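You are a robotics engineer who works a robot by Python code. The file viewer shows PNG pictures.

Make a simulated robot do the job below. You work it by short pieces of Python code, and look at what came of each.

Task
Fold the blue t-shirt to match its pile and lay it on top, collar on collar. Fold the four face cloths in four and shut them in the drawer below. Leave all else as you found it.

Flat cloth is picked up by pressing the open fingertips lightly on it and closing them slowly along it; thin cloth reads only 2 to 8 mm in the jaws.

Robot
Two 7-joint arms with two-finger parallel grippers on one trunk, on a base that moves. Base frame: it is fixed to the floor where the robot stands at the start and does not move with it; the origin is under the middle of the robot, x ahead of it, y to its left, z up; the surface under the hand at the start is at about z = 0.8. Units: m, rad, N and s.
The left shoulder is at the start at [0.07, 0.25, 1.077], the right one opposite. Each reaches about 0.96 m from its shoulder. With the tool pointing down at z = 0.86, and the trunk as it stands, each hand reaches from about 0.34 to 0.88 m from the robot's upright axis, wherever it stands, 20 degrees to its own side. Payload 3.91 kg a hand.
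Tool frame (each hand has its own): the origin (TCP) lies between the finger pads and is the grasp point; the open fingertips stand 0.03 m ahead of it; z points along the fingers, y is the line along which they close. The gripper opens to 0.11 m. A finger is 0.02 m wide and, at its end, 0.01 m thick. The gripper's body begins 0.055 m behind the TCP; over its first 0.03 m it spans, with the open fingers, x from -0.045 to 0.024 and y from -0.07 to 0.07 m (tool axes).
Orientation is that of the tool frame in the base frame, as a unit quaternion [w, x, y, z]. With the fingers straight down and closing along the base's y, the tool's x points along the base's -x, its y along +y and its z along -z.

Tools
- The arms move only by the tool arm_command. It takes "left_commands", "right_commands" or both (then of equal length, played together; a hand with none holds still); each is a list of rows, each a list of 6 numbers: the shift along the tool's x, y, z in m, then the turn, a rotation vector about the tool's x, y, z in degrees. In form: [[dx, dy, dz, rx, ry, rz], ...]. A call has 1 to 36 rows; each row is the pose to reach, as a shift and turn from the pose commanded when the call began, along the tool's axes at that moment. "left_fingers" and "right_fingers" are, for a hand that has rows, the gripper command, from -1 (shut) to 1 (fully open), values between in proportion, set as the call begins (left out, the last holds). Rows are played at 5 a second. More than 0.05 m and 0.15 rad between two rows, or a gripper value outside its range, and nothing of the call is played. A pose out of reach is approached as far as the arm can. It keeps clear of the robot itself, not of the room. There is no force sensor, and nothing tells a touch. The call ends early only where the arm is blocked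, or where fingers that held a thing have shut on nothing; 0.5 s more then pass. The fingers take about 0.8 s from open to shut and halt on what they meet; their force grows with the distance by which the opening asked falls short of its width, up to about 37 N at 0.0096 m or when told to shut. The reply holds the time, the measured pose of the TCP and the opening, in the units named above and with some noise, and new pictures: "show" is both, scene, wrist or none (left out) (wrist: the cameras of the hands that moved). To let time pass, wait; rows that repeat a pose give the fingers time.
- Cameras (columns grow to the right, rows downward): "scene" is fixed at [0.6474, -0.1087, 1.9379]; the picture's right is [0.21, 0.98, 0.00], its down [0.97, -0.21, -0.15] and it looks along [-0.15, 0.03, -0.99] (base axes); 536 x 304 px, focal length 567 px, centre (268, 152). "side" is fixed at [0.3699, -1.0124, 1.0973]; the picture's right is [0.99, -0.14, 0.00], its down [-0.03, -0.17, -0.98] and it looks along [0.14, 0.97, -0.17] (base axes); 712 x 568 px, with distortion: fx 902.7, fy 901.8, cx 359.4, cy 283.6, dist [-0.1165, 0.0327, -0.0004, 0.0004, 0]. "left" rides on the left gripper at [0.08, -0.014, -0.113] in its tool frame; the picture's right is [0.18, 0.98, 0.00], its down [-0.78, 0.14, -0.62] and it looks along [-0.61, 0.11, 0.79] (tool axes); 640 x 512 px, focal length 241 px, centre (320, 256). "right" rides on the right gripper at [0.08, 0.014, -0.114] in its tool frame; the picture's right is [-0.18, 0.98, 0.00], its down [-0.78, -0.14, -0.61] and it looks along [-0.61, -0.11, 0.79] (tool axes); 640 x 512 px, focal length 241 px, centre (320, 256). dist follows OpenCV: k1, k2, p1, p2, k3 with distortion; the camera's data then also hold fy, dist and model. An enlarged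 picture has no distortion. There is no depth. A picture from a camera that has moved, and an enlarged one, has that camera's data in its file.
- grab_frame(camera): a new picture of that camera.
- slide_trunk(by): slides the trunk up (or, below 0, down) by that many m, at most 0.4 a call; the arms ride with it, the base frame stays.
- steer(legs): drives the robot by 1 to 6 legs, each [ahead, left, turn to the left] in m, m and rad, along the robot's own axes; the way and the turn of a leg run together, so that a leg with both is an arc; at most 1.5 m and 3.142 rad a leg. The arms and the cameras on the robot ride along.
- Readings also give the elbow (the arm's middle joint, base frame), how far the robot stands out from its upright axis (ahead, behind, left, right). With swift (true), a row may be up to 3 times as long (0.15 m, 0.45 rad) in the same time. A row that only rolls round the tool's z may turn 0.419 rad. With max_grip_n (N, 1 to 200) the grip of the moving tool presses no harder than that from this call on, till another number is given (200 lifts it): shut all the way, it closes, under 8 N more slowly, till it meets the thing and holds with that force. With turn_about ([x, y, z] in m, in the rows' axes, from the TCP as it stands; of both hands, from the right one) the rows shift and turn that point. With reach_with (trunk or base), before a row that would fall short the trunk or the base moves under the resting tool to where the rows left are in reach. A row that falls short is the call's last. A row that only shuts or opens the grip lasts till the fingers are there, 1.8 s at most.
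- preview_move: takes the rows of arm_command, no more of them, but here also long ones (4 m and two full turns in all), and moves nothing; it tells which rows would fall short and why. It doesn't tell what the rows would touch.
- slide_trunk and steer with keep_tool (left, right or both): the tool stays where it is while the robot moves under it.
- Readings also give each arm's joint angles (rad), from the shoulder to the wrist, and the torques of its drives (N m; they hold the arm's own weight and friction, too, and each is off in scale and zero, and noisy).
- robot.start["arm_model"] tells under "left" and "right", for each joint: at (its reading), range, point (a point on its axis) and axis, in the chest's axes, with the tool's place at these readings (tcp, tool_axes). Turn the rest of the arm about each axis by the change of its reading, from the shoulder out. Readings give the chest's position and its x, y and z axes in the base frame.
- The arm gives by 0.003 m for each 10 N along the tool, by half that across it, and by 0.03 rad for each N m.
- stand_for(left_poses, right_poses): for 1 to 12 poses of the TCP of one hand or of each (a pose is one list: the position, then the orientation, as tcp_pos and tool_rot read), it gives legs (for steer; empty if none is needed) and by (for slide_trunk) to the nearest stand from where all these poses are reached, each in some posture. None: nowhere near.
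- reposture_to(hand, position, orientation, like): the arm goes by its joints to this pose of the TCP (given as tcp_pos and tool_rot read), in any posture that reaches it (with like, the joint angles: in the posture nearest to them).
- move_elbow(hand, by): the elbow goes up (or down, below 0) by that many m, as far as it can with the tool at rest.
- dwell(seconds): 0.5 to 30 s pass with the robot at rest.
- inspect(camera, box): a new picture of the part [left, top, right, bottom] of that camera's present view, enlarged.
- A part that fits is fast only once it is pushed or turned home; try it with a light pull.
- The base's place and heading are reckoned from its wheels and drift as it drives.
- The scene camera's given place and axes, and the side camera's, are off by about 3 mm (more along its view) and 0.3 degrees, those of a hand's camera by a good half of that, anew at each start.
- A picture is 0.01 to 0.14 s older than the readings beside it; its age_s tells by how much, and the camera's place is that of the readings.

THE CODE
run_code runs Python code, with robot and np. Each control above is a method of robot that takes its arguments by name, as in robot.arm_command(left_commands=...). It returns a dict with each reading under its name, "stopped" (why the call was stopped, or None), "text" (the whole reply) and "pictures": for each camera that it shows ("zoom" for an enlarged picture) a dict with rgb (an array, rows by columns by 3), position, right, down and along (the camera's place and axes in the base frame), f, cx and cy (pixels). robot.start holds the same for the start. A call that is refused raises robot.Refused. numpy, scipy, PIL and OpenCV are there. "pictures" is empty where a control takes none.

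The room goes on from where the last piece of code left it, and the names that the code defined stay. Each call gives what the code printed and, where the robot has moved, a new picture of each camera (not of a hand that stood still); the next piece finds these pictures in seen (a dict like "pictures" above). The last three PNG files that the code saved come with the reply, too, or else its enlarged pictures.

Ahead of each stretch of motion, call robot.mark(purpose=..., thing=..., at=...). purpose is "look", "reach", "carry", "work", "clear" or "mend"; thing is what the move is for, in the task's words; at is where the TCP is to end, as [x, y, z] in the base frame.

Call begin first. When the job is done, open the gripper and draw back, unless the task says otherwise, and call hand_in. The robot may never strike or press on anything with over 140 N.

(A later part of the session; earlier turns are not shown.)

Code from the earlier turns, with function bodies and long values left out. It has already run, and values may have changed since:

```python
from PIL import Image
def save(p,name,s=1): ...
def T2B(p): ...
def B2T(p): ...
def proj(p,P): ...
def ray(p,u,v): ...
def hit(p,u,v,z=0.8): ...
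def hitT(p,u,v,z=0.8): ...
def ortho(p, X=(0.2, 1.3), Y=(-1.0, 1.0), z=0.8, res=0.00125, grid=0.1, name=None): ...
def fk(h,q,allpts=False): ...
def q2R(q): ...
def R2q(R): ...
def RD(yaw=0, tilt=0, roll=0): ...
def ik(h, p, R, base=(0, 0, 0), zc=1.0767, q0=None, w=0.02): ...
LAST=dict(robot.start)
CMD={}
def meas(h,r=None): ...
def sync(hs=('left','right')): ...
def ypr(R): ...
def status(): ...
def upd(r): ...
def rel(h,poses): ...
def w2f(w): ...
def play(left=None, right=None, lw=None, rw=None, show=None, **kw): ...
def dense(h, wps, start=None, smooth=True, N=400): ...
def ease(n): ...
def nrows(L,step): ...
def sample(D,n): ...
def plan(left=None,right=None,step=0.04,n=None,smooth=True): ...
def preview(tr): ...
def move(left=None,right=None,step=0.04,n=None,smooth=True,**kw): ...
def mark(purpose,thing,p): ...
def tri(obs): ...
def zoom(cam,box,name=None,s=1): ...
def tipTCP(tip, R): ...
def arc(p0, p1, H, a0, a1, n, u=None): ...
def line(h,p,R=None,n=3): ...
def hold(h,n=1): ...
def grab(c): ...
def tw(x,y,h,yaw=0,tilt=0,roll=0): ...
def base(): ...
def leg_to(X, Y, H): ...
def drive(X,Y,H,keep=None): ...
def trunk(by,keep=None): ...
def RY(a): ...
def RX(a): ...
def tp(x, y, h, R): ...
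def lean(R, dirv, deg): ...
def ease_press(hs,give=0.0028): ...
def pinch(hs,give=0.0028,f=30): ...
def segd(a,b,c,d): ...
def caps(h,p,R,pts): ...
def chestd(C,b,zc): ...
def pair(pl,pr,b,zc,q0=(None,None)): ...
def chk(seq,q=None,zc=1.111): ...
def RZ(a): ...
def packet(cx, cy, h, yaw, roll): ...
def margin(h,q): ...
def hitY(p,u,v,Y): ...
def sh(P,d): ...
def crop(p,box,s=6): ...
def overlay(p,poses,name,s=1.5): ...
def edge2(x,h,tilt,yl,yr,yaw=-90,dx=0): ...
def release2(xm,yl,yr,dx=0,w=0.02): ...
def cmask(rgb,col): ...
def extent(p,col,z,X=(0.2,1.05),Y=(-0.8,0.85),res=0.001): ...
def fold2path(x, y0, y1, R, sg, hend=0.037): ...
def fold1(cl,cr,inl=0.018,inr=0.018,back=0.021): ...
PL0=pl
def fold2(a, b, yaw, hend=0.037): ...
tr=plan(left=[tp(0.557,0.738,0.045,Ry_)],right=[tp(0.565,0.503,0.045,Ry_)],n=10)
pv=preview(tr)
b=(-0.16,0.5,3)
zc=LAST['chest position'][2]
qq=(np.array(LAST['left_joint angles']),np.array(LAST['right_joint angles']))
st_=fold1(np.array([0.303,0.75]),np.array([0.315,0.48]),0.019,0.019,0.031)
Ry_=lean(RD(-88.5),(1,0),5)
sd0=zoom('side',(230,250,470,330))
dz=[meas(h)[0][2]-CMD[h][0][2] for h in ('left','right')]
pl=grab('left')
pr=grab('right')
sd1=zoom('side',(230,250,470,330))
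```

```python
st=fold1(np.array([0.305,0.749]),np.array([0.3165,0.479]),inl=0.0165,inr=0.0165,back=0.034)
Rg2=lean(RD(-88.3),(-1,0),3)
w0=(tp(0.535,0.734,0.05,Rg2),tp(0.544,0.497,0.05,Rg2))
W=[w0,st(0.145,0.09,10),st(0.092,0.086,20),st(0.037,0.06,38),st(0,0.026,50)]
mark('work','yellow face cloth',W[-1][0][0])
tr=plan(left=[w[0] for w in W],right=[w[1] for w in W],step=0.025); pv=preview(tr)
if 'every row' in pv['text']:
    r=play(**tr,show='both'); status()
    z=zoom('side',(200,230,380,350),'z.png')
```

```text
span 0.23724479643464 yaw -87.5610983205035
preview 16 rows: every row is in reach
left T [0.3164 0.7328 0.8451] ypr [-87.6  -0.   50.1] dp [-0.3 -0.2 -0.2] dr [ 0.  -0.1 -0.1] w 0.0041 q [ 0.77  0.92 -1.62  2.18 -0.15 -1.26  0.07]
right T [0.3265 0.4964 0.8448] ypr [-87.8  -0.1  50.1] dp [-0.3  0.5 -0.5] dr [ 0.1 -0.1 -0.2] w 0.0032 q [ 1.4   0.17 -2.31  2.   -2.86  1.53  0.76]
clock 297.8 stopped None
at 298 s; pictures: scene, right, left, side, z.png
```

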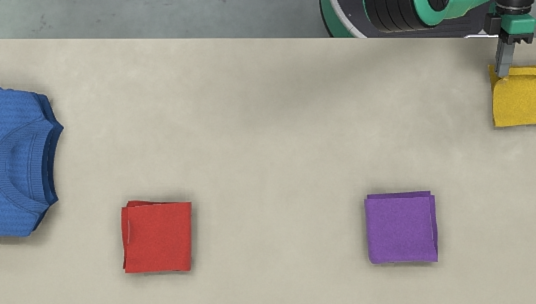

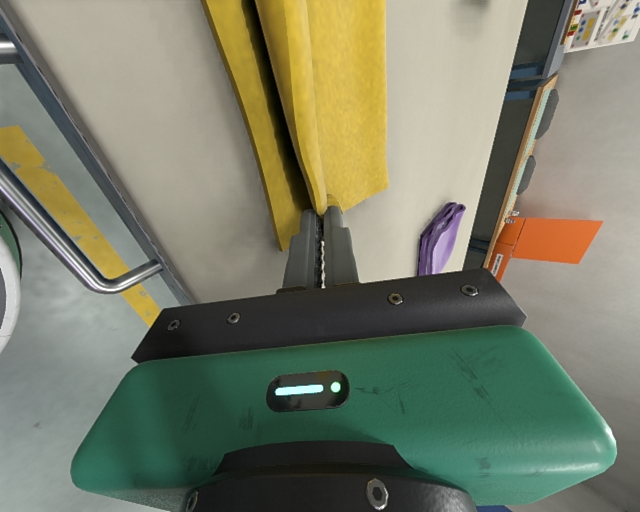

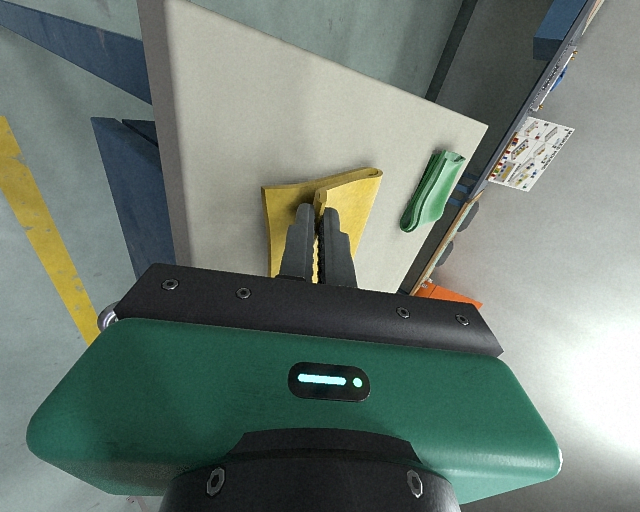

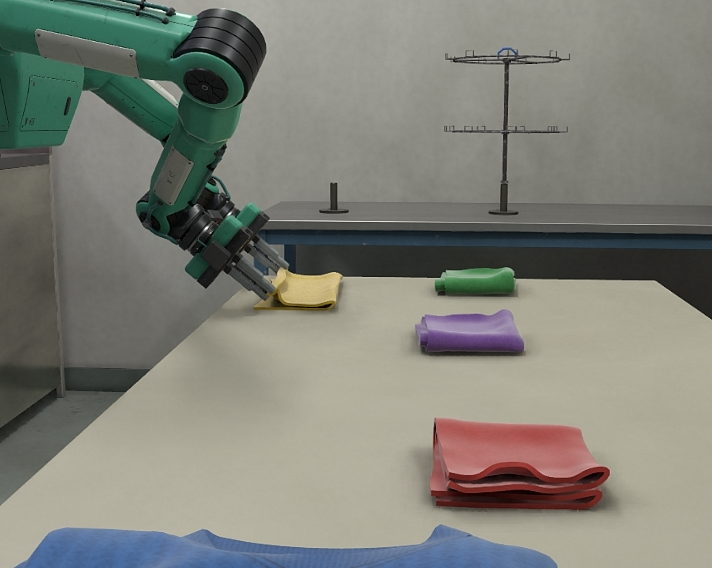

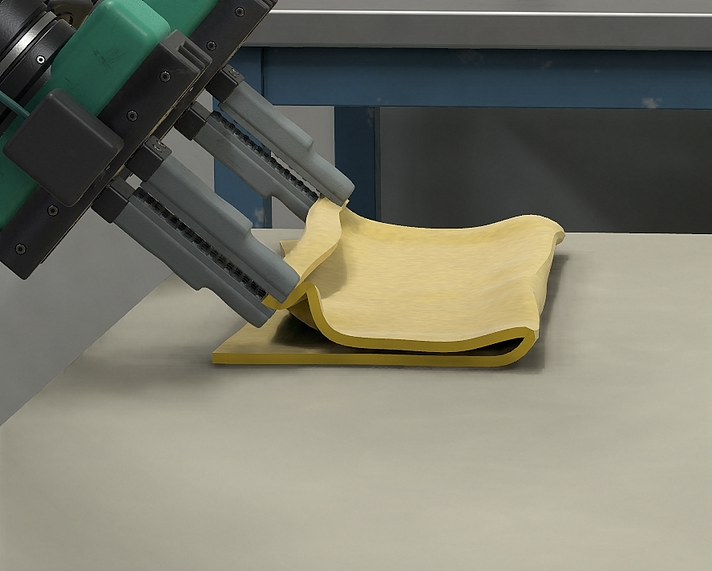

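```python
HR1=grab('right'); HL1=grab('left'); HS1=grab('scene')
HR1z=zoom('right',(0,20,220,330))
WW=[st(-0.03,0.045,46),st(-0.04,0.085,28)]
Lp=[w[0] for w in WW]+[tp(0.335,0.68,0.115,RD(-60))]
Rp=[w[1] for w in WW]+[tp(0.31,0.39,0.13,RD(-90))]
mark('clear','yellow face cloth',Lp[-1][0])
tr=plan(left=Lp,right=Rp,step=0.03); pv=preview(tr)
if 'every row' in pv['text']:
    play(left=hold('left',3),right=hold('right',3),lw=0.024,rw=0.024)
    r=play(**tr,show='both'); status()
    z=zoom('side',(200,230,380,350),'z.png')
    pr=r['pictures']['right']; pl=r['pictures']['left']; HR2,HL2=pr,pl
    ortho(pl,X=(0.22,0.52),Y=(0.42,0.82),z=0.81,res=0.0005,grid=0.02,name='ol.png')
    save(HR1z,'h1.png',1)
```

```text
preview 14 rows: every row is in reach
left T [0.3344 0.6796 0.9454] ypr [-59.8   0.1  -0.1] dp [-0.6 -0.4  0.4] dr [-0.1  0.   0.2] w 0.0241 q [ 1.07  0.71 -1.31  2.01  1.19 -1.65  0.14]
right T [0.309  0.3899 0.9603] ypr [-90.2  -0.3   0.2] dp [-1.  -0.1  0.3] dr [ 0.3 -0.2 -0.2] w 0.0241 q [ 1.69  0.64 -2.03  2.12 -1.71  1.19 -0.03]
clock 302.0 stopped None
at 302 s; pictures: scene, right, left, side, z.png, ol.png, h1.png
```

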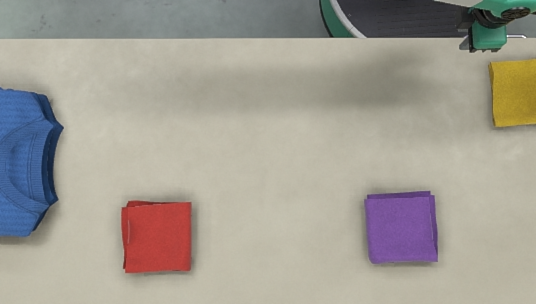

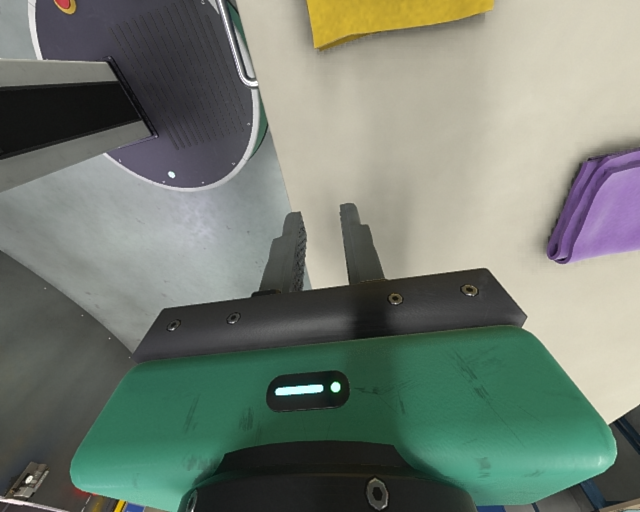

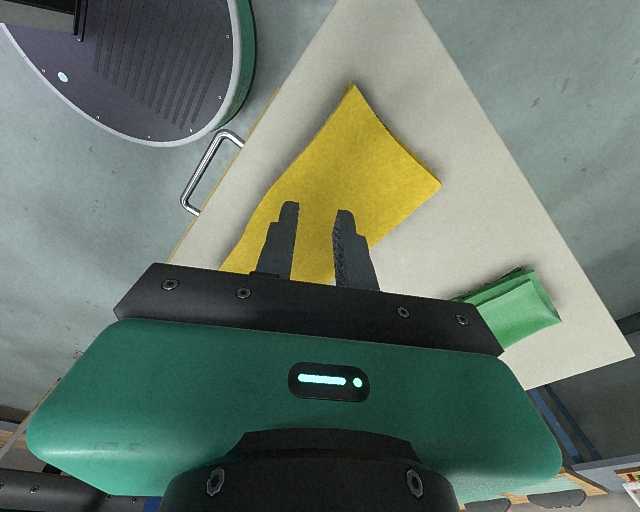

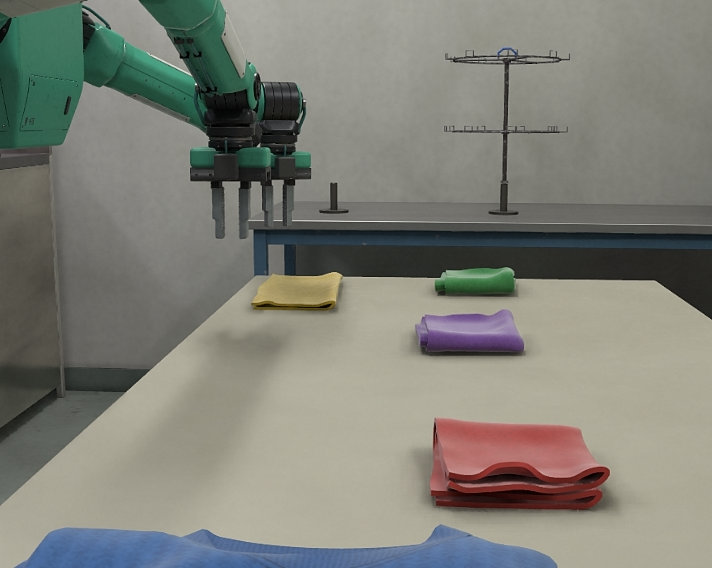

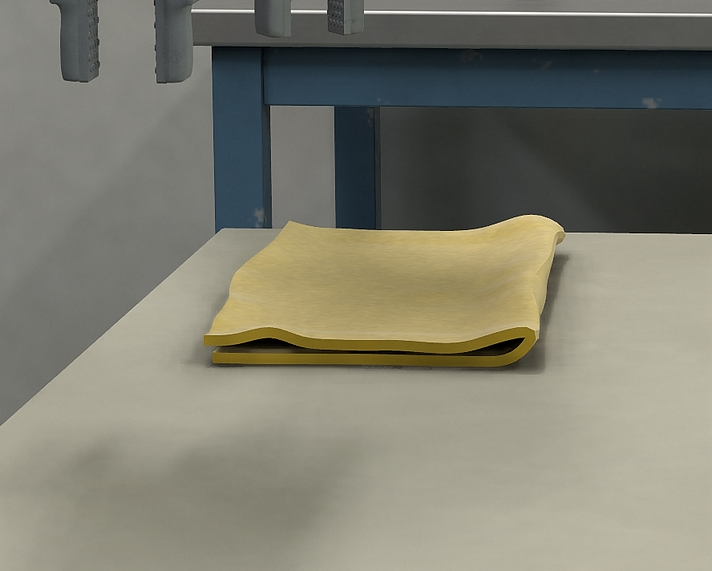

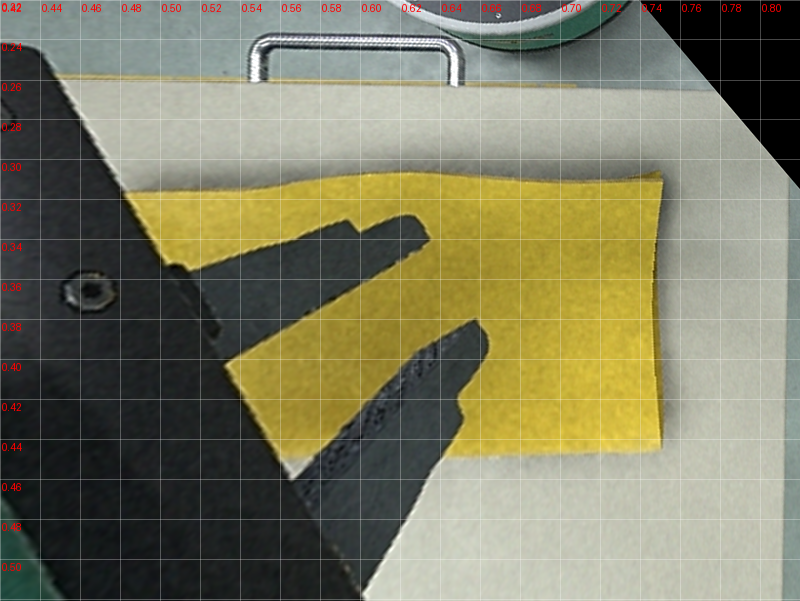

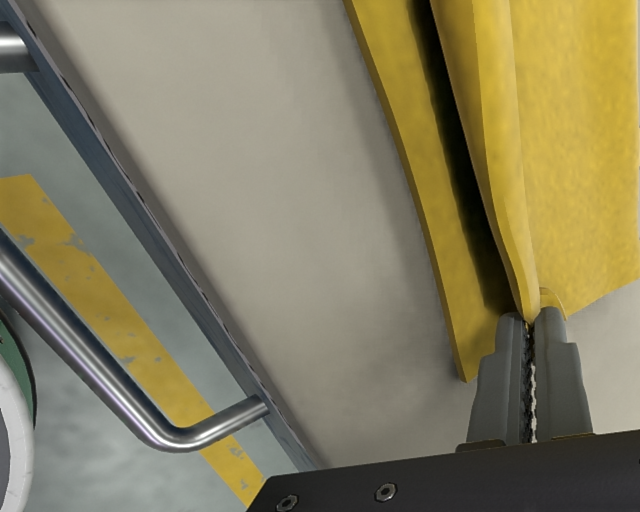

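```python
P2,L2=fold2((0.384,0.496),(0.378,0.748-0.035),1)
Rw=tp(0.31,0.2,0.14,RD(-90))
b=tuple(np.round(base(),3).tolist()); qq=(np.array(LAST['left_joint angles']),np.array(LAST['right_joint angles']))
q=chk([(P2(0,0.04,-9),Rw,b,zc),(P2(0,0.004,-9),Rw,b,zc),(P2(L2,0.037,50),Rw,b,zc)],qq)
mark('reach','yellow face cloth',P2(0,0.004,-9)[0])
tr=plan(left=[tp(0.372,0.56,0.09,RD(-22)),P2(0,0.04,-9)],right=[Rw],n=12); pv=preview(tr)
if 'every row' in pv['text']:
    r=play(**tr,lw=0.04,rw=0.03,show='both'); status()
    pl=r['pictures']['left']; HL3=pl; HR3=r['pictures']['right']
    ortho(pl,X=(0.24,0.52),Y=(0.42,0.84),z=0.81,res=0.0005,grid=0.02,name='ol.png')
    overlay(pl,[(P2(0,0.004,-9),0.04)],'ov.png')
```

```text
(-0.153, 0.503, 2.709) L [ 0.97  0.12 -1.32  1.46  0.9  -1.8   1.2 ] 0.0 R [ 1.77  1.15 -2.11  2.15 -1.7   1.23 -0.52] 0.0 d0.116 c0.19
(-0.153, 0.503, 2.709) L [ 0.93  0.11 -1.35  1.4   0.87 -1.73  1.18] 0.0 R [ 1.77  1.15 -2.11  2.15 -1.7   1.23 -0.52] 0.0 d0.124 c0.18
(-0.153, 0.503, 2.709) L [ 0.36  0.65 -0.48  1.6   1.56 -1.34  0.3 ] 0.0 R [ 1.77  1.15 -2.11  2.15 -1.7   1.23 -0.52] 0.0 d0.380 c0.24
preview 12 rows: every row is in reach
left T [0.3835 0.4897 0.8695] ypr [1.  0.1 9. ] dp [-0.5 -1.6 -0.1] dr [ 0.  -0.1 -0. ] w 0.04 q [ 0.99  0.13 -1.35  1.5   0.93 -1.78  1.24]
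right T [0.3084 0.1997 0.9697] ypr [-90.2  -0.2   0.1] dp [-1.6 -0.3 -0.3] dr [ 0.2 -0.1 -0.2] w 0.0302 q [ 1.8   1.16 -2.14  2.19 -1.71  1.22 -0.49]
clock 305.3 stopped None
at 305 s; pictures: scene, right, left, side, ol.png, ov.png
```

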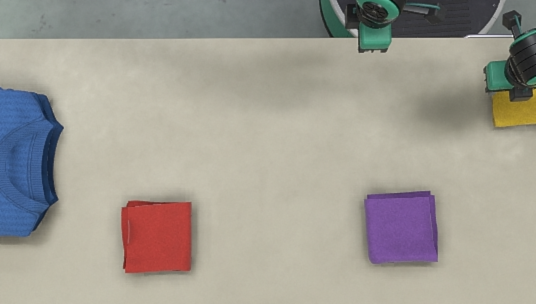

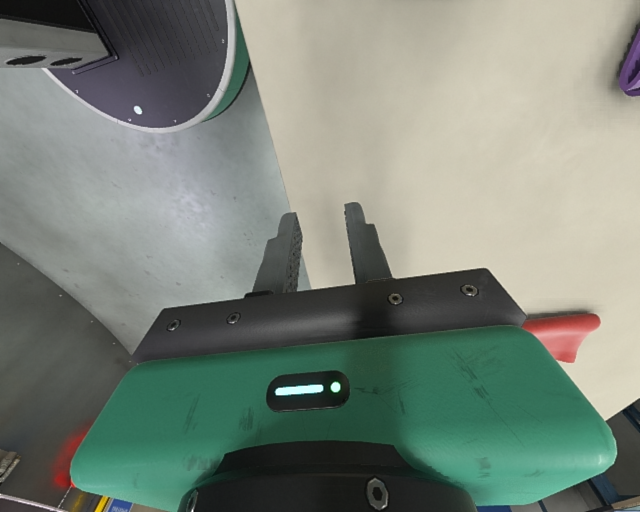

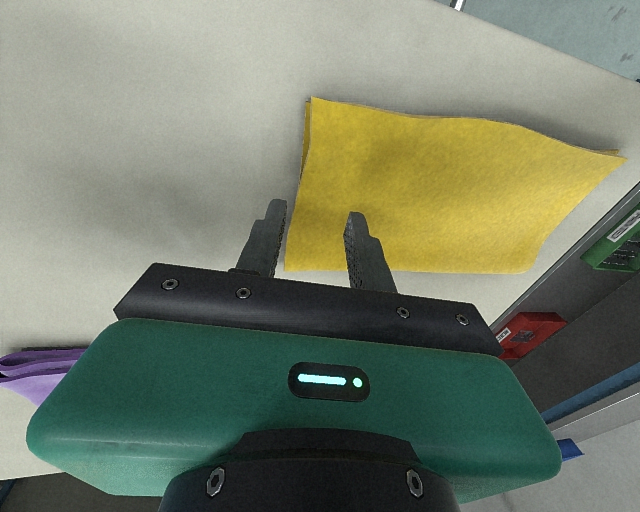

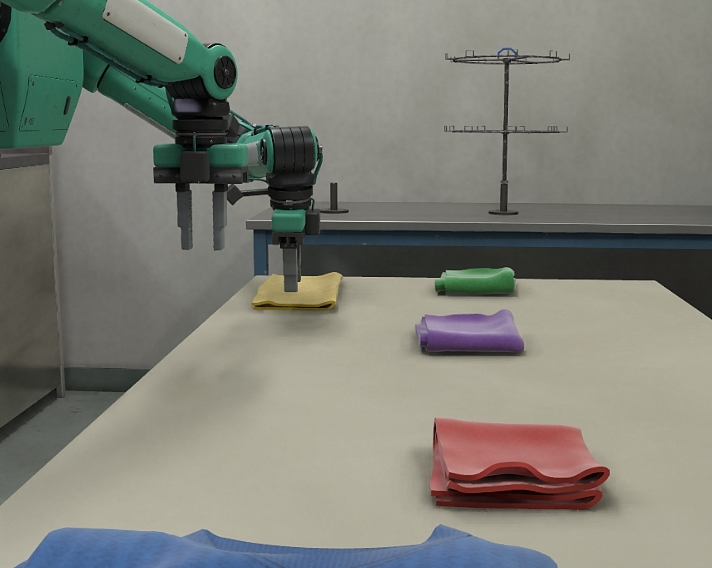

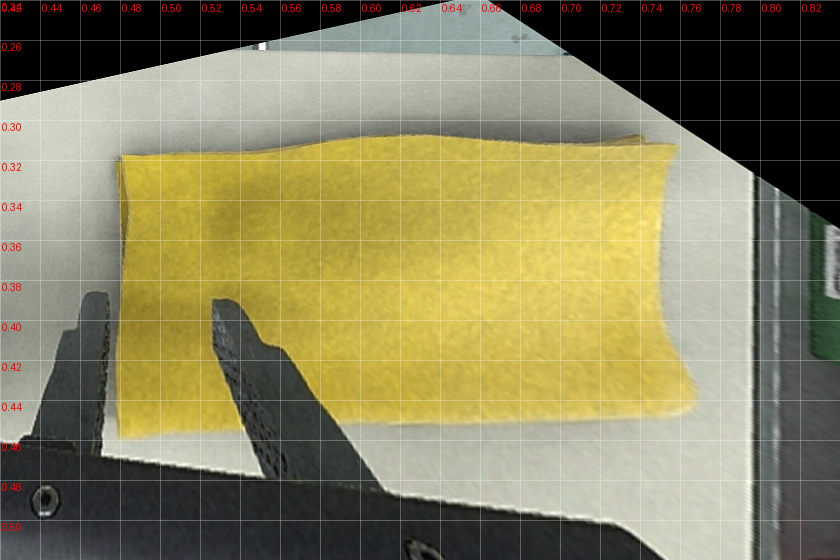

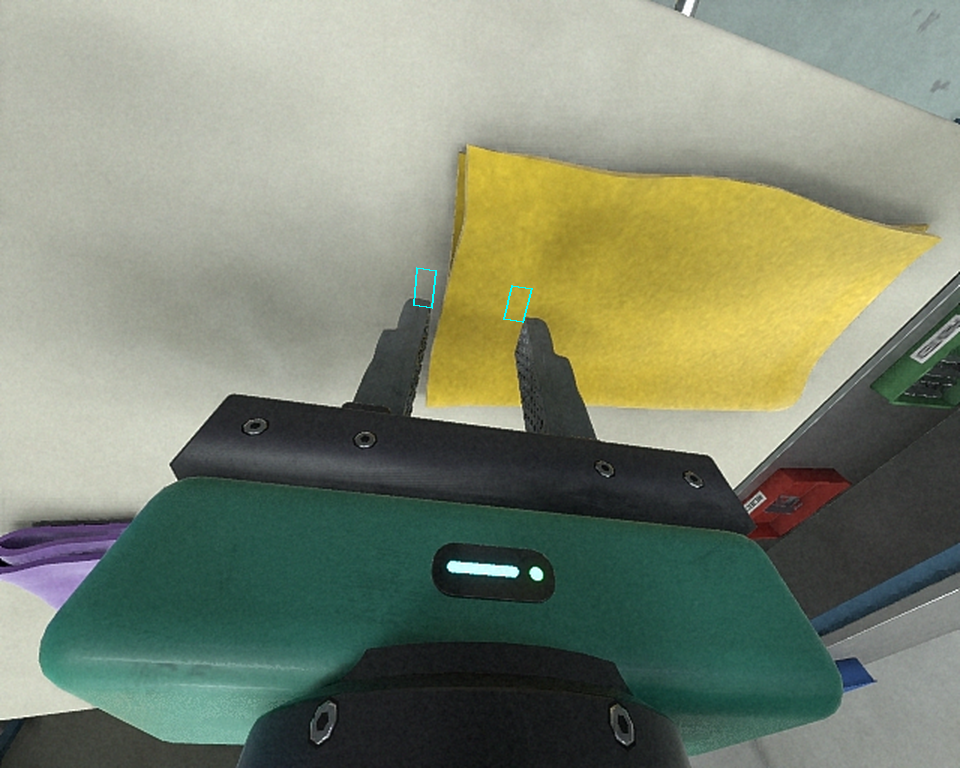

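```python
P2,L2=fold2((0.3855,0.4965),(0.378,0.712),1)
r=play(left=line('left',*P2(0,0.003,-9),n=4)); status()
dz=meas('left')[0][2]-CMD['left'][0][2]; print('give',dz)
if dz>0.002:
    r=pinch(['left'],give=0.003,f=25); status()
    pl=grab('left'); ortho(pl,X=(0.24,0.52),Y=(0.42,0.84),z=0.812,res=0.0005,grid=0.02,name='ol.png')
    z=zoom('side',(200,230,380,350),'z.png')
```

```text
left T [0.3852 0.4897 0.8366] ypr [0.9 0.2 8.8] dp [-0.4 -2.1  4. ] dr [-0.2 -0.2 -0.1] w 0.04 q [ 0.95  0.13 -1.38  1.44  0.89 -1.72  1.21]
right T [0.3077 0.1997 0.9704] ypr [-90.2  -0.2   0.1] dp [-2.3 -0.3  0.4] dr [ 0.2 -0.1 -0.2] w 0.0302 q [ 1.8   1.16 -2.14  2.19 -1.71  1.22 -0.49]
clock 306.4 stopped None
give 0.0039693497821458035
left T [0.3857 0.4899 0.8369] ypr [ 0.9 -0.   9.4] dp [ 0.1 -1.9  3.3] dr [ 0.4  0.  -0.1] w 0.0107 q [ 0.96  0.12 -1.38  1.43  0.89 -1.73  1.21]
right T [0.3084 0.1996 0.9699] ypr [-90.2  -0.2   0.1] dp [-1.6 -0.4 -0.1] dr [ 0.2 -0.1 -0.2] w 0.0302 q [ 1.8   1.16 -2.14  2.19 -1.71  1.22 -0.49]
clock 308.8 stopped None
at 309 s; pictures: scene, left, side, ol.png, z.png
```

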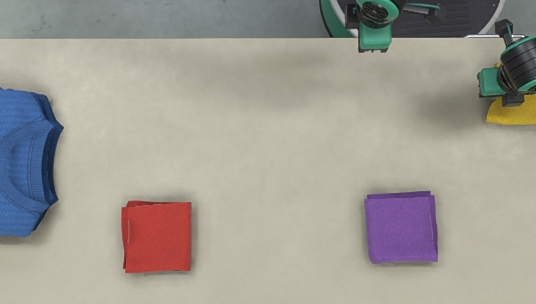

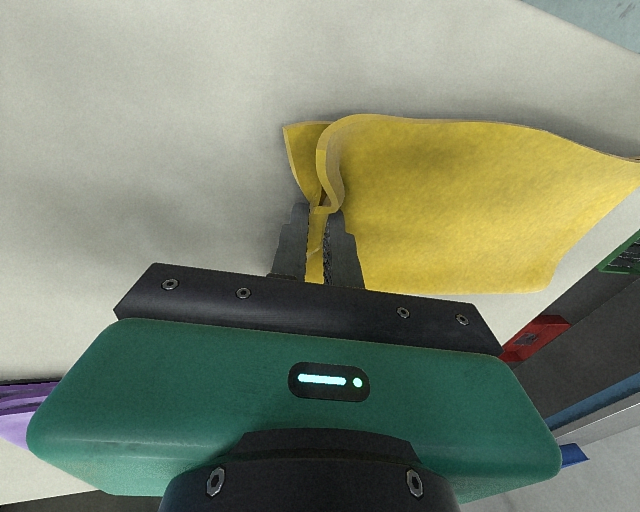

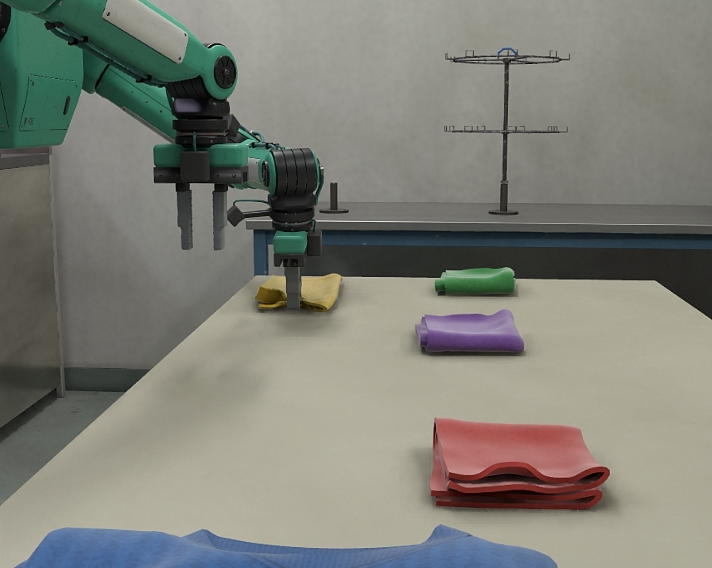

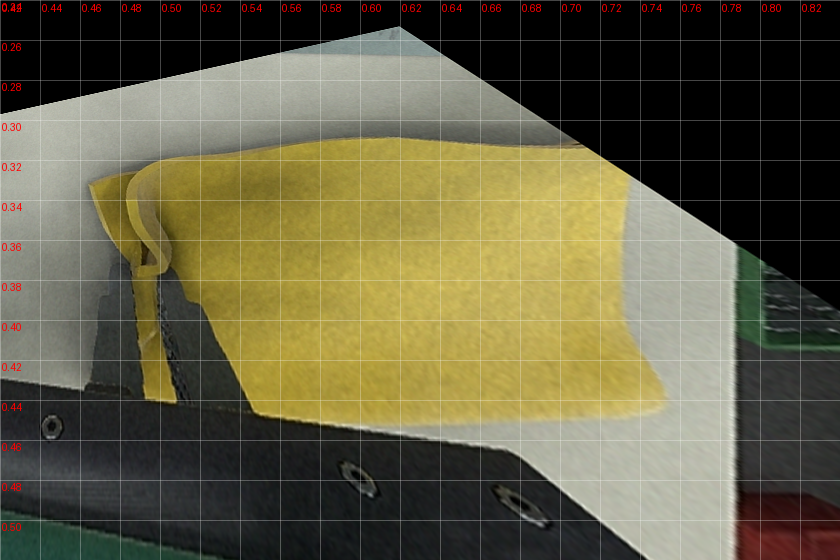

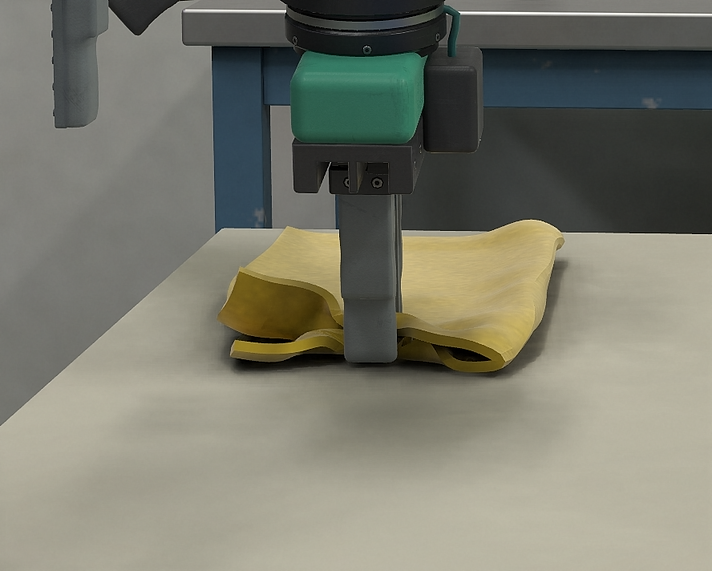

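```python
P2,L2=fold2((0.3855,0.4965),(0.379,0.715),1)
path=[P2(0.12*L2,0.05,1),P2(0.42*L2,0.088,18),P2(0.75*L2,0.078,35),P2(L2,0.037,50)]
mark('work','yellow face cloth',path[-1][0])
tr=plan(left=path,step=0.025); pv=preview(tr)
if 'every row' in pv['text']:
    r=play(**tr,show='both'); status()
    z=zoom('side',(200,230,380,350),'z.png'); HL4=r['pictures']['left']
    ortho(HL4,X=(0.24,0.52),Y=(0.55,0.85),z=0.812,res=0.0005,grid=0.02,name='ol.png')
```

```text
preview 15 rows: every row is in reach
left T [0.3783 0.7376 0.8565] ypr [  0.9   0.1 -50.1] dp [-0.3 -0.4  0.2] dr [-0.1 -0.1 -0.1] w 0.0104 q [ 0.5   0.82 -0.77  1.62  1.75 -1.14  0.28]
right T [0.3087 0.2002 0.9701] ypr [-90.2  -0.2   0.1] dp [-1.3  0.2  0.1] dr [ 0.2 -0.1 -0.2] w 0.0302 q [ 1.8   1.16 -2.14  2.18 -1.71  1.22 -0.49]
clock 312.4 stopped None
at 312 s; pictures: scene, left, side, z.png, ol.png
```

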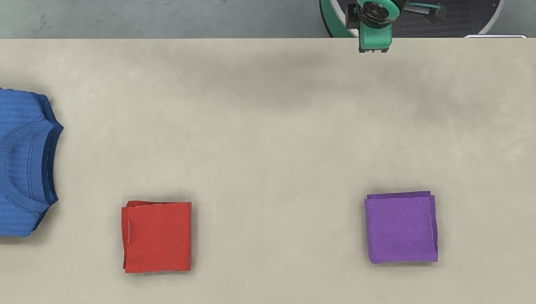

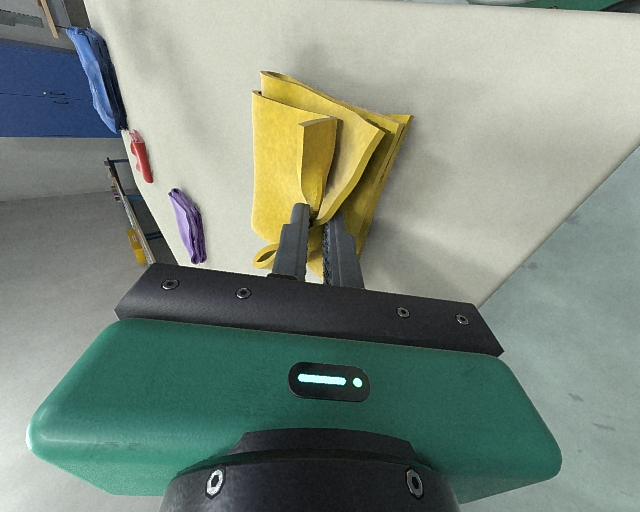

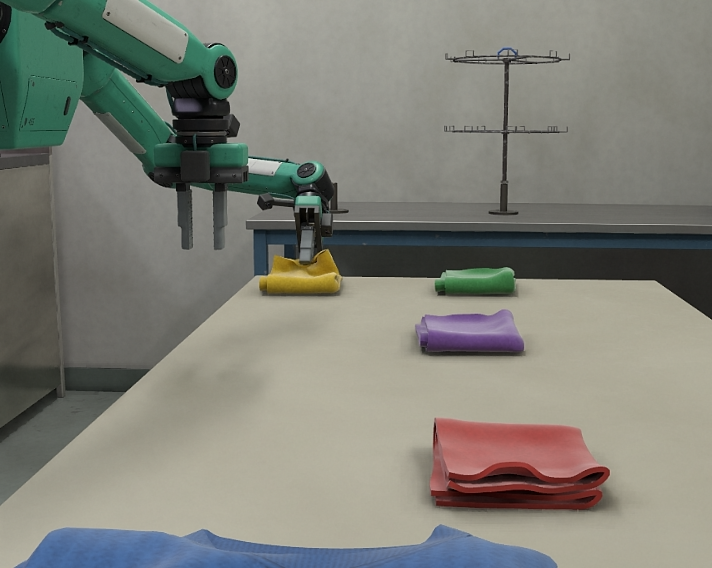

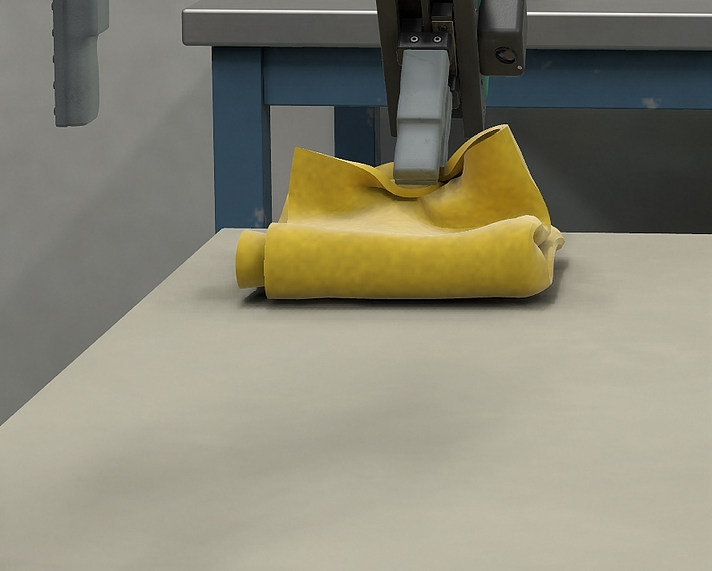

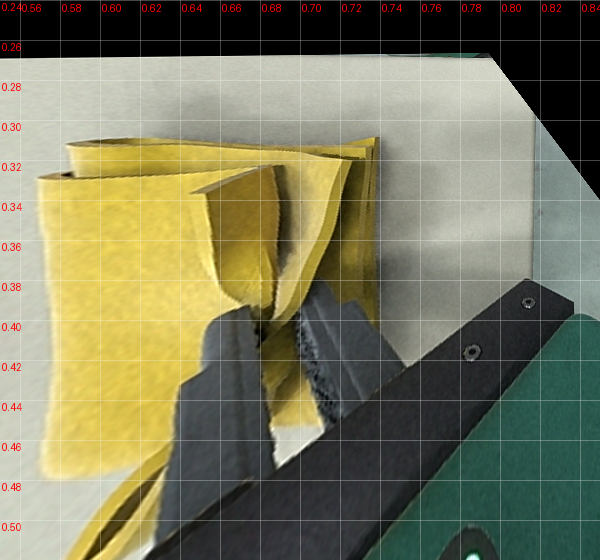

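```python
c1=crop(HR1,(0,20,220,330),3); c2=crop(HL2,(160,110,270,230),7); c3=crop(HR2,(190,0,290,110),7); c4=crop(HL1,(70,90,200,350),3)
W_=Image.new('RGB',(660+770,930)); W_.paste(Image.fromarray(c1['rgb']),(0,0)); W_.paste(Image.fromarray(c2['rgb']),(660,0)); W_.save('a.png')
W_=Image.new('RGB',(700+390,780)); W_.paste(Image.fromarray(c3['rgb']),(0,0)); W_.paste(Image.fromarray(c4['rgb']),(700,0)); W_.save('b.png')
for p in (HR1,HL2,HR2,HL1): print(B2T(p['position']).round(3))
```

```text
[0.245 0.573 0.929]
[0.281 0.741 1.059]
[0.322 0.469 1.075]
[0.216 0.808 0.907]
at 312 s; pictures: a.png, b.png
```

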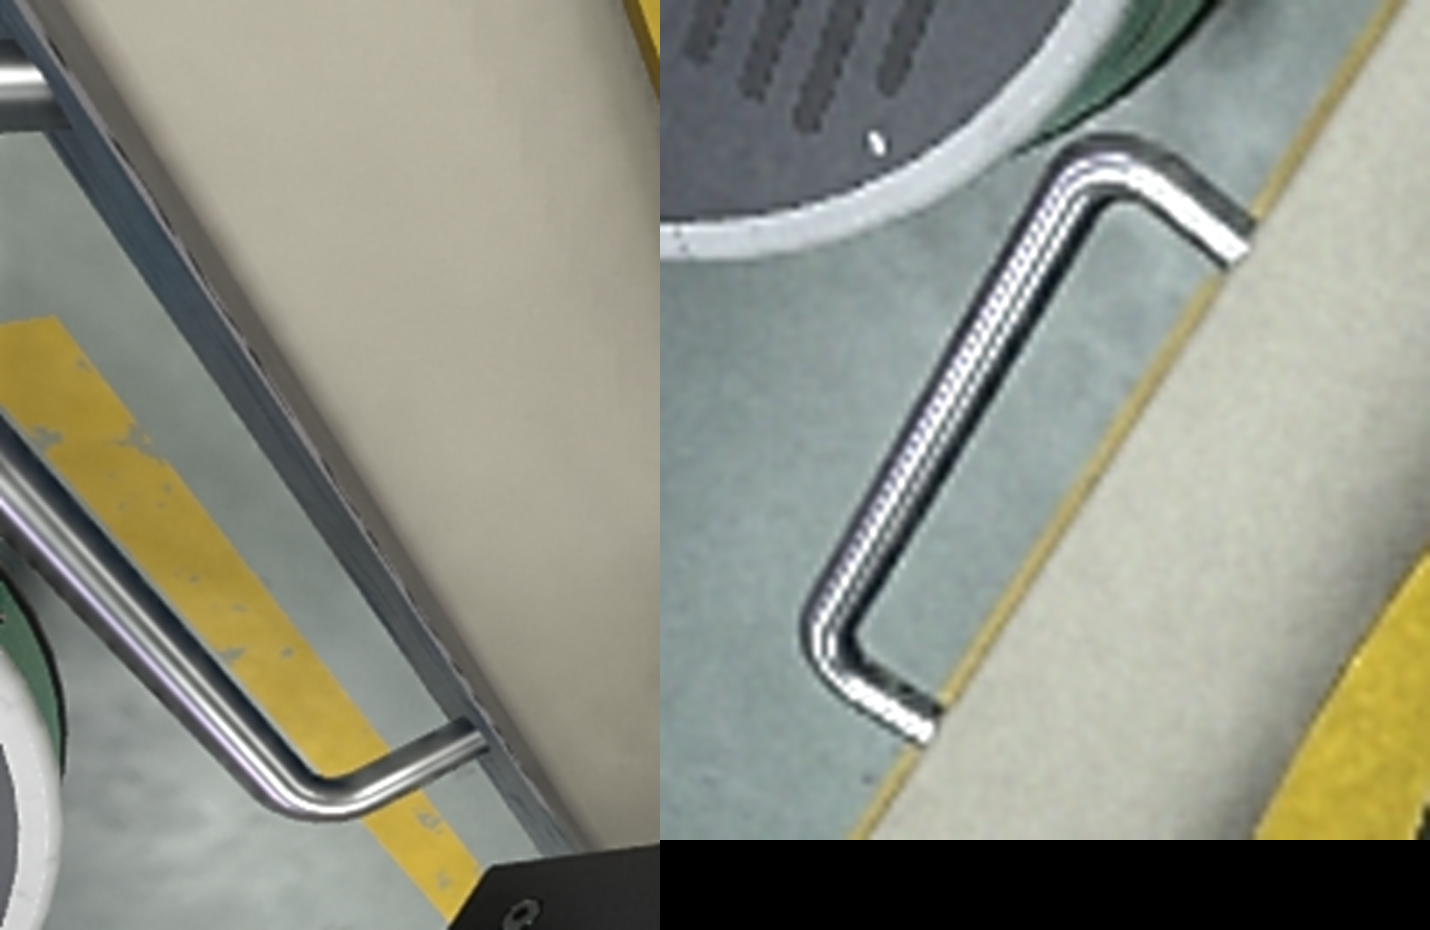

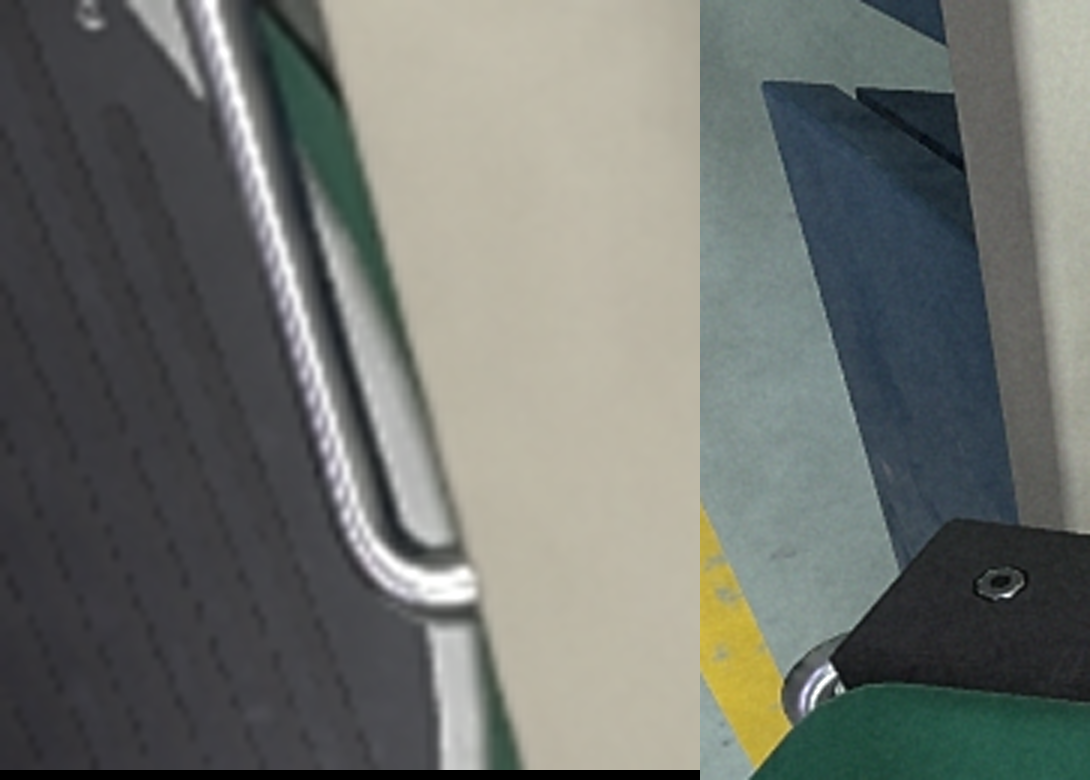

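```python
print('-Y bend',tri([(c1,315,795),(c2,830-660,655),(c3,385,560)]))
print('+Y bend',tri([(c2,1100-660,170),(c4,818-700,680)]))
for z in (0.68,0.70,0.72):
    print(z,'c2',hitT(c2,830-660,655,z).round(3),hitT(c2,1100-660,170,z).round(3),'post base',hitT(c1,478,733,z).round(3),hitT(c1,55,90,z).round(3))
def hitX(p,u,v,X):
    d=B2T(ray(p,u,v)); o=B2T(p['position']); return o+d*(X-o[0])/d[0]
for X in (0.26,0.265,0.27): print(X,'front lower-left corner',hitX(c4,763-700,82,X).round(3),hitX(c4,835-700,85,X+0.018).round(3),hitX(c4,857-700,90,X+0.02).round(3))
```

```text
-Y bend (array([0.2303, 0.4768, 0.7116]), [0.0014, 0.0028, 0.0017])
+Y bend (array([0.2287, 0.6032, 0.7028]), [0.0019, 0.0019])
0.68 c2 [0.223 0.451 0.68 ] [0.223 0.594 0.68 ] post base [0.271 0.457 0.68 ] [0.275 0.614 0.68 ]
0.7 c2 [0.226 0.467 0.7  ] [0.226 0.601 0.7  ] post base [0.269 0.466 0.7  ] [0.272 0.611 0.7  ]
0.72 c2 [0.229 0.482 0.72 ] [0.229 0.609 0.72 ] post base [0.267 0.476 0.72 ] [0.27  0.608 0.72 ]
0.26 front lower-left corner [0.26  0.764 0.704] [0.278 0.758 0.681] [0.28  0.759 0.688]
0.265 front lower-left corner [0.265 0.759 0.681] [0.283 0.754 0.662] [0.285 0.755 0.67 ]
0.27 front lower-left corner [0.27  0.753 0.657] [0.288 0.75  0.644] [0.29  0.751 0.653]
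at 312 s; pictures: none, as the robot has not moved
```

```python
ims=[ortho(p,X=(-1.4,0.4),Y=(-0.7,1.7),z=0.0,res=0.004,grid=0) for p in (HR3,HR2,HL1,HR1,HL2,PL0)]
Image.fromarray(np.vstack([np.hstack(ims[:3]),np.hstack(ims[3:])])).save('floor.png')
qq=(np.array(LAST['left_joint angles']),np.array(LAST['right_joint angles']))
S=(0.1,0.08)
def handle(X,t=50,Y=0.54,z=0.707,back=0.01):
    R=lean(RD(90),(-1,0),t); return (np.array([X,Y,z])-back*R[:,2],R)
for H in (70,85):
    b=(*S,H); Rb=RZ(H); pr_=np.array([*S,0])+Rb@np.array([0.46,-0.32,0.97]); Rr=(pr_,RD(H-92))
    q=chk([(handle(0.226),Rr,b,1.26),(handle(0.06),Rr,b,1.26),(handle(-0.12),Rr,b,1.26)],qq)
    sp=lambda x,y,h,t: tp(x,y,h,lean(RD(0),(0,np.sign(t)),abs(t)))
    q=chk([(sp(0.0,0.7,0.02,-5),sp(0.17,0.7,0.02,-5),b,1.26),(sp(0.0,0.59,-0.1,-40),sp(0.17,0.59,-0.1,-40),b,1.26),(sp(0.0,0.5,-0.1,40),sp(0.17,0.5,-0.1,40),b,1.26)],q)
print()
for H in (25,35):
    b=(*S,H)
    chk([(sp(0.69,0.63,0.015,-22),sp(0.652,0.225,0.015,-22),b,1.26),(sp(0.385,0.625,0.015,-22),sp(0.67,-0.15,0.015,22),b,1.26)],qq)
print(LAST['trunk travel left (down, up)'])
```

```text
(0.1, 0.08, 70) L [ 0.16  0.45 -0.76  1.62  1.05 -0.73  0.75] 0.0 R [ 1.79  1.11 -2.13  2.12 -1.68  1.21 -0.53] 0.0 d0.363 c0.22
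(0.1, 0.08, 70) L [-0.06  0.75 -0.58  1.74  1.42 -0.7   0.42] 0.0 R [ 1.79  1.11 -2.13  2.12 -1.68  1.21 -0.53] 0.0 d0.380 c0.24
(0.1, 0.08, 70) L [-0.4   0.88 -0.17  1.65  1.82 -0.87 -0.07] 0.0 R [ 1.79  1.11 -2.13  2.12 -1.68  1.21 -0.53] 0.0 d0.380 c0.24
(0.1, 0.08, 70) L [ 0.55  0.77 -0.76  1.78  0.85 -1.62 -0.55] 0.0 R [ 1.39 -0.15 -1.96  1.04 -1.62  1.12 -0.67] 0.0 d0.016 c0.20
(0.1, 0.08, 70) L [ 0.11  0.77 -1.    1.96 -0.22 -1.26 -0.03] 0.0 R [ 1.22 -0.06 -2.32  1.52 -2.83  1.03  0.46] 0.0 d0.016 c0.16
(0.1, 0.08, 70) L [ 0.24  0.55 -0.6   1.54  1.12 -1.92 -0.67] 0.0 R [ 0.9  -0.17 -1.6   0.77 -1.68  1.73 -0.91] 0.0 d0.016 c0.13
(0.1, 0.08, 85) L [ 0.35  0.27 -0.97  1.44  1.12 -0.8   0.64] 0.0 R [ 1.79  1.11 -2.13  2.12 -1.68  1.21 -0.53] 0.0 d0.256 c0.19
(0.1, 0.08, 85) L [ 0.24  0.58 -0.83  1.59  1.39 -0.84  0.39] 0.0 R [ 1.79  1.11 -2.13  2.12 -1.68  1.21 -0.53] 0.0 d0.380 c0.24
(0.1, 0.08, 85) L [ 0.08  0.82 -0.6   1.54  1.73 -0.97  0.01] 0.0 R [ 1.79  1.11 -2.13  2.12 -1.68  1.21 -0.53] 0.0 d0.380 c0.24
(0.1, 0.08, 85) L [ 0.89  0.52 -1.17  1.56  0.93 -1.54 -0.57] 0.0 R [ 1.45  0.21 -1.99  1.35 -1.68  1.07 -0.45] 0.0 d0.016 c0.25
(0.1, 0.08, 85) L [ 0.49  0.62 -1.38  1.82 -0.11 -1.24 -0.05] 0.0 R [ 1.32  0.07 -2.47  1.69 -2.83  1.12  0.78] 0.0 d0.016 c0.17
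(0.1, 0.08, 85) L [ 0.52  0.36 -0.94  1.33  1.14 -1.91 -0.72] 0.0 R [ 0.96  0.18 -1.68  1.11 -1.48  1.57 -0.71] 0.0 d0.016 c0.20

(0.1, 0.08, 25) L [ 1.14  0.31 -1.39  0.89  0.84 -1.42  0.21] 0.0 R [ 1.47  0.6  -2.11  1.75 -1.83  0.63 -1.44] 0.0 d0.243 c0.26
(0.1, 0.08, 25) L [ 0.92  1.03 -1.45  1.97  0.76 -1.51  0.6 ] 0.0 R [ 1.74  0.99 -2.52  1.92 -1.86  1.17 -1.69] 0.0 d0.380 c0.25
(0.1, 0.08, 35) L [ 1.21 -0.03 -1.48  0.51  0.91 -1.31  0.06] 0.0 R [ 1.53  0.82 -2.21  1.88 -1.97  0.58 -1.28] 0.0 d0.241 c0.20
(0.1, 0.08, 35) L [ 1.04  0.81 -1.55  1.85  0.77 -1.52  0.53] 0.0 R [ 1.69  1.34 -2.45  2.02 -1.99  1.27 -1.7 ] 0.0 d0.380 c0.25
[-0.696, 0.244]
at 312 s; pictures: floor.png
```

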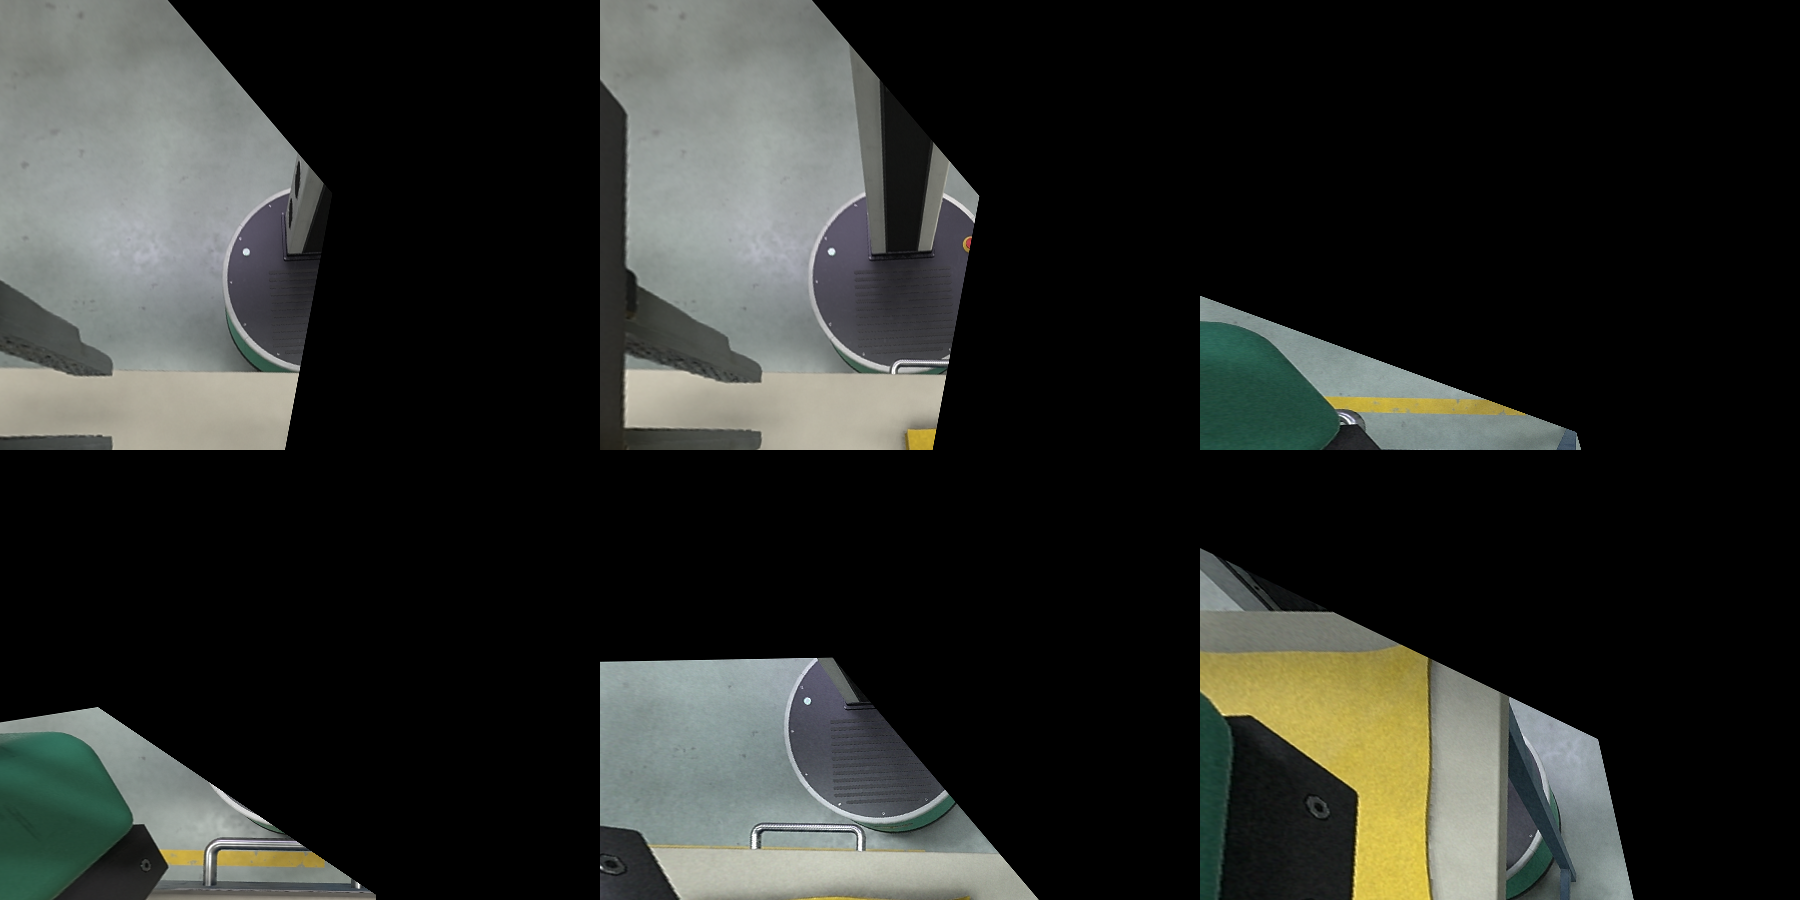

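```python
mark('clear','yellow face cloth',[0.36,0.76,0.95])
tr=plan(left=[P2(L2+0.035,0.05,46),P2(L2+0.055,0.085,26),tp(0.365,0.745,0.122,RD(5))],step=0.03); pv=preview(tr)
if 'every row' in pv['text']:
    play(left=hold('left',3),lw=0.03)
    r=play(**tr,show='both'); status()
    z=zoom('side',(200,230,380,350),'z.png')
    pl=r['pictures']['left']; YL=pl
    ortho(pl,X=(0.24,0.83),Y=(0.5,0.85),z=0.82,res=0.0007,grid=0.02,name='ol.png')
```

```text
preview 12 rows: every row is in reach
left T [0.3646 0.7442 0.9527] ypr [ 4.9  0.1 -0.2] dp [-0.4 -0.8  0.7] dr [-0.2 -0.1 -0.1] w 0.0304 q [ 0.92  0.78 -1.06  1.94  1.15 -1.74  1.04]
right T [0.3088 0.2002 0.9701] ypr [-90.2  -0.2   0.1] dp [-1.2  0.2  0.1] dr [ 0.2 -0.1 -0.2] w 0.0302 q [ 1.8   1.16 -2.14  2.19 -1.71  1.22 -0.49]
clock 316.3 stopped None
at 316 s; pictures: scene, left, side, z.png, ol.png
```

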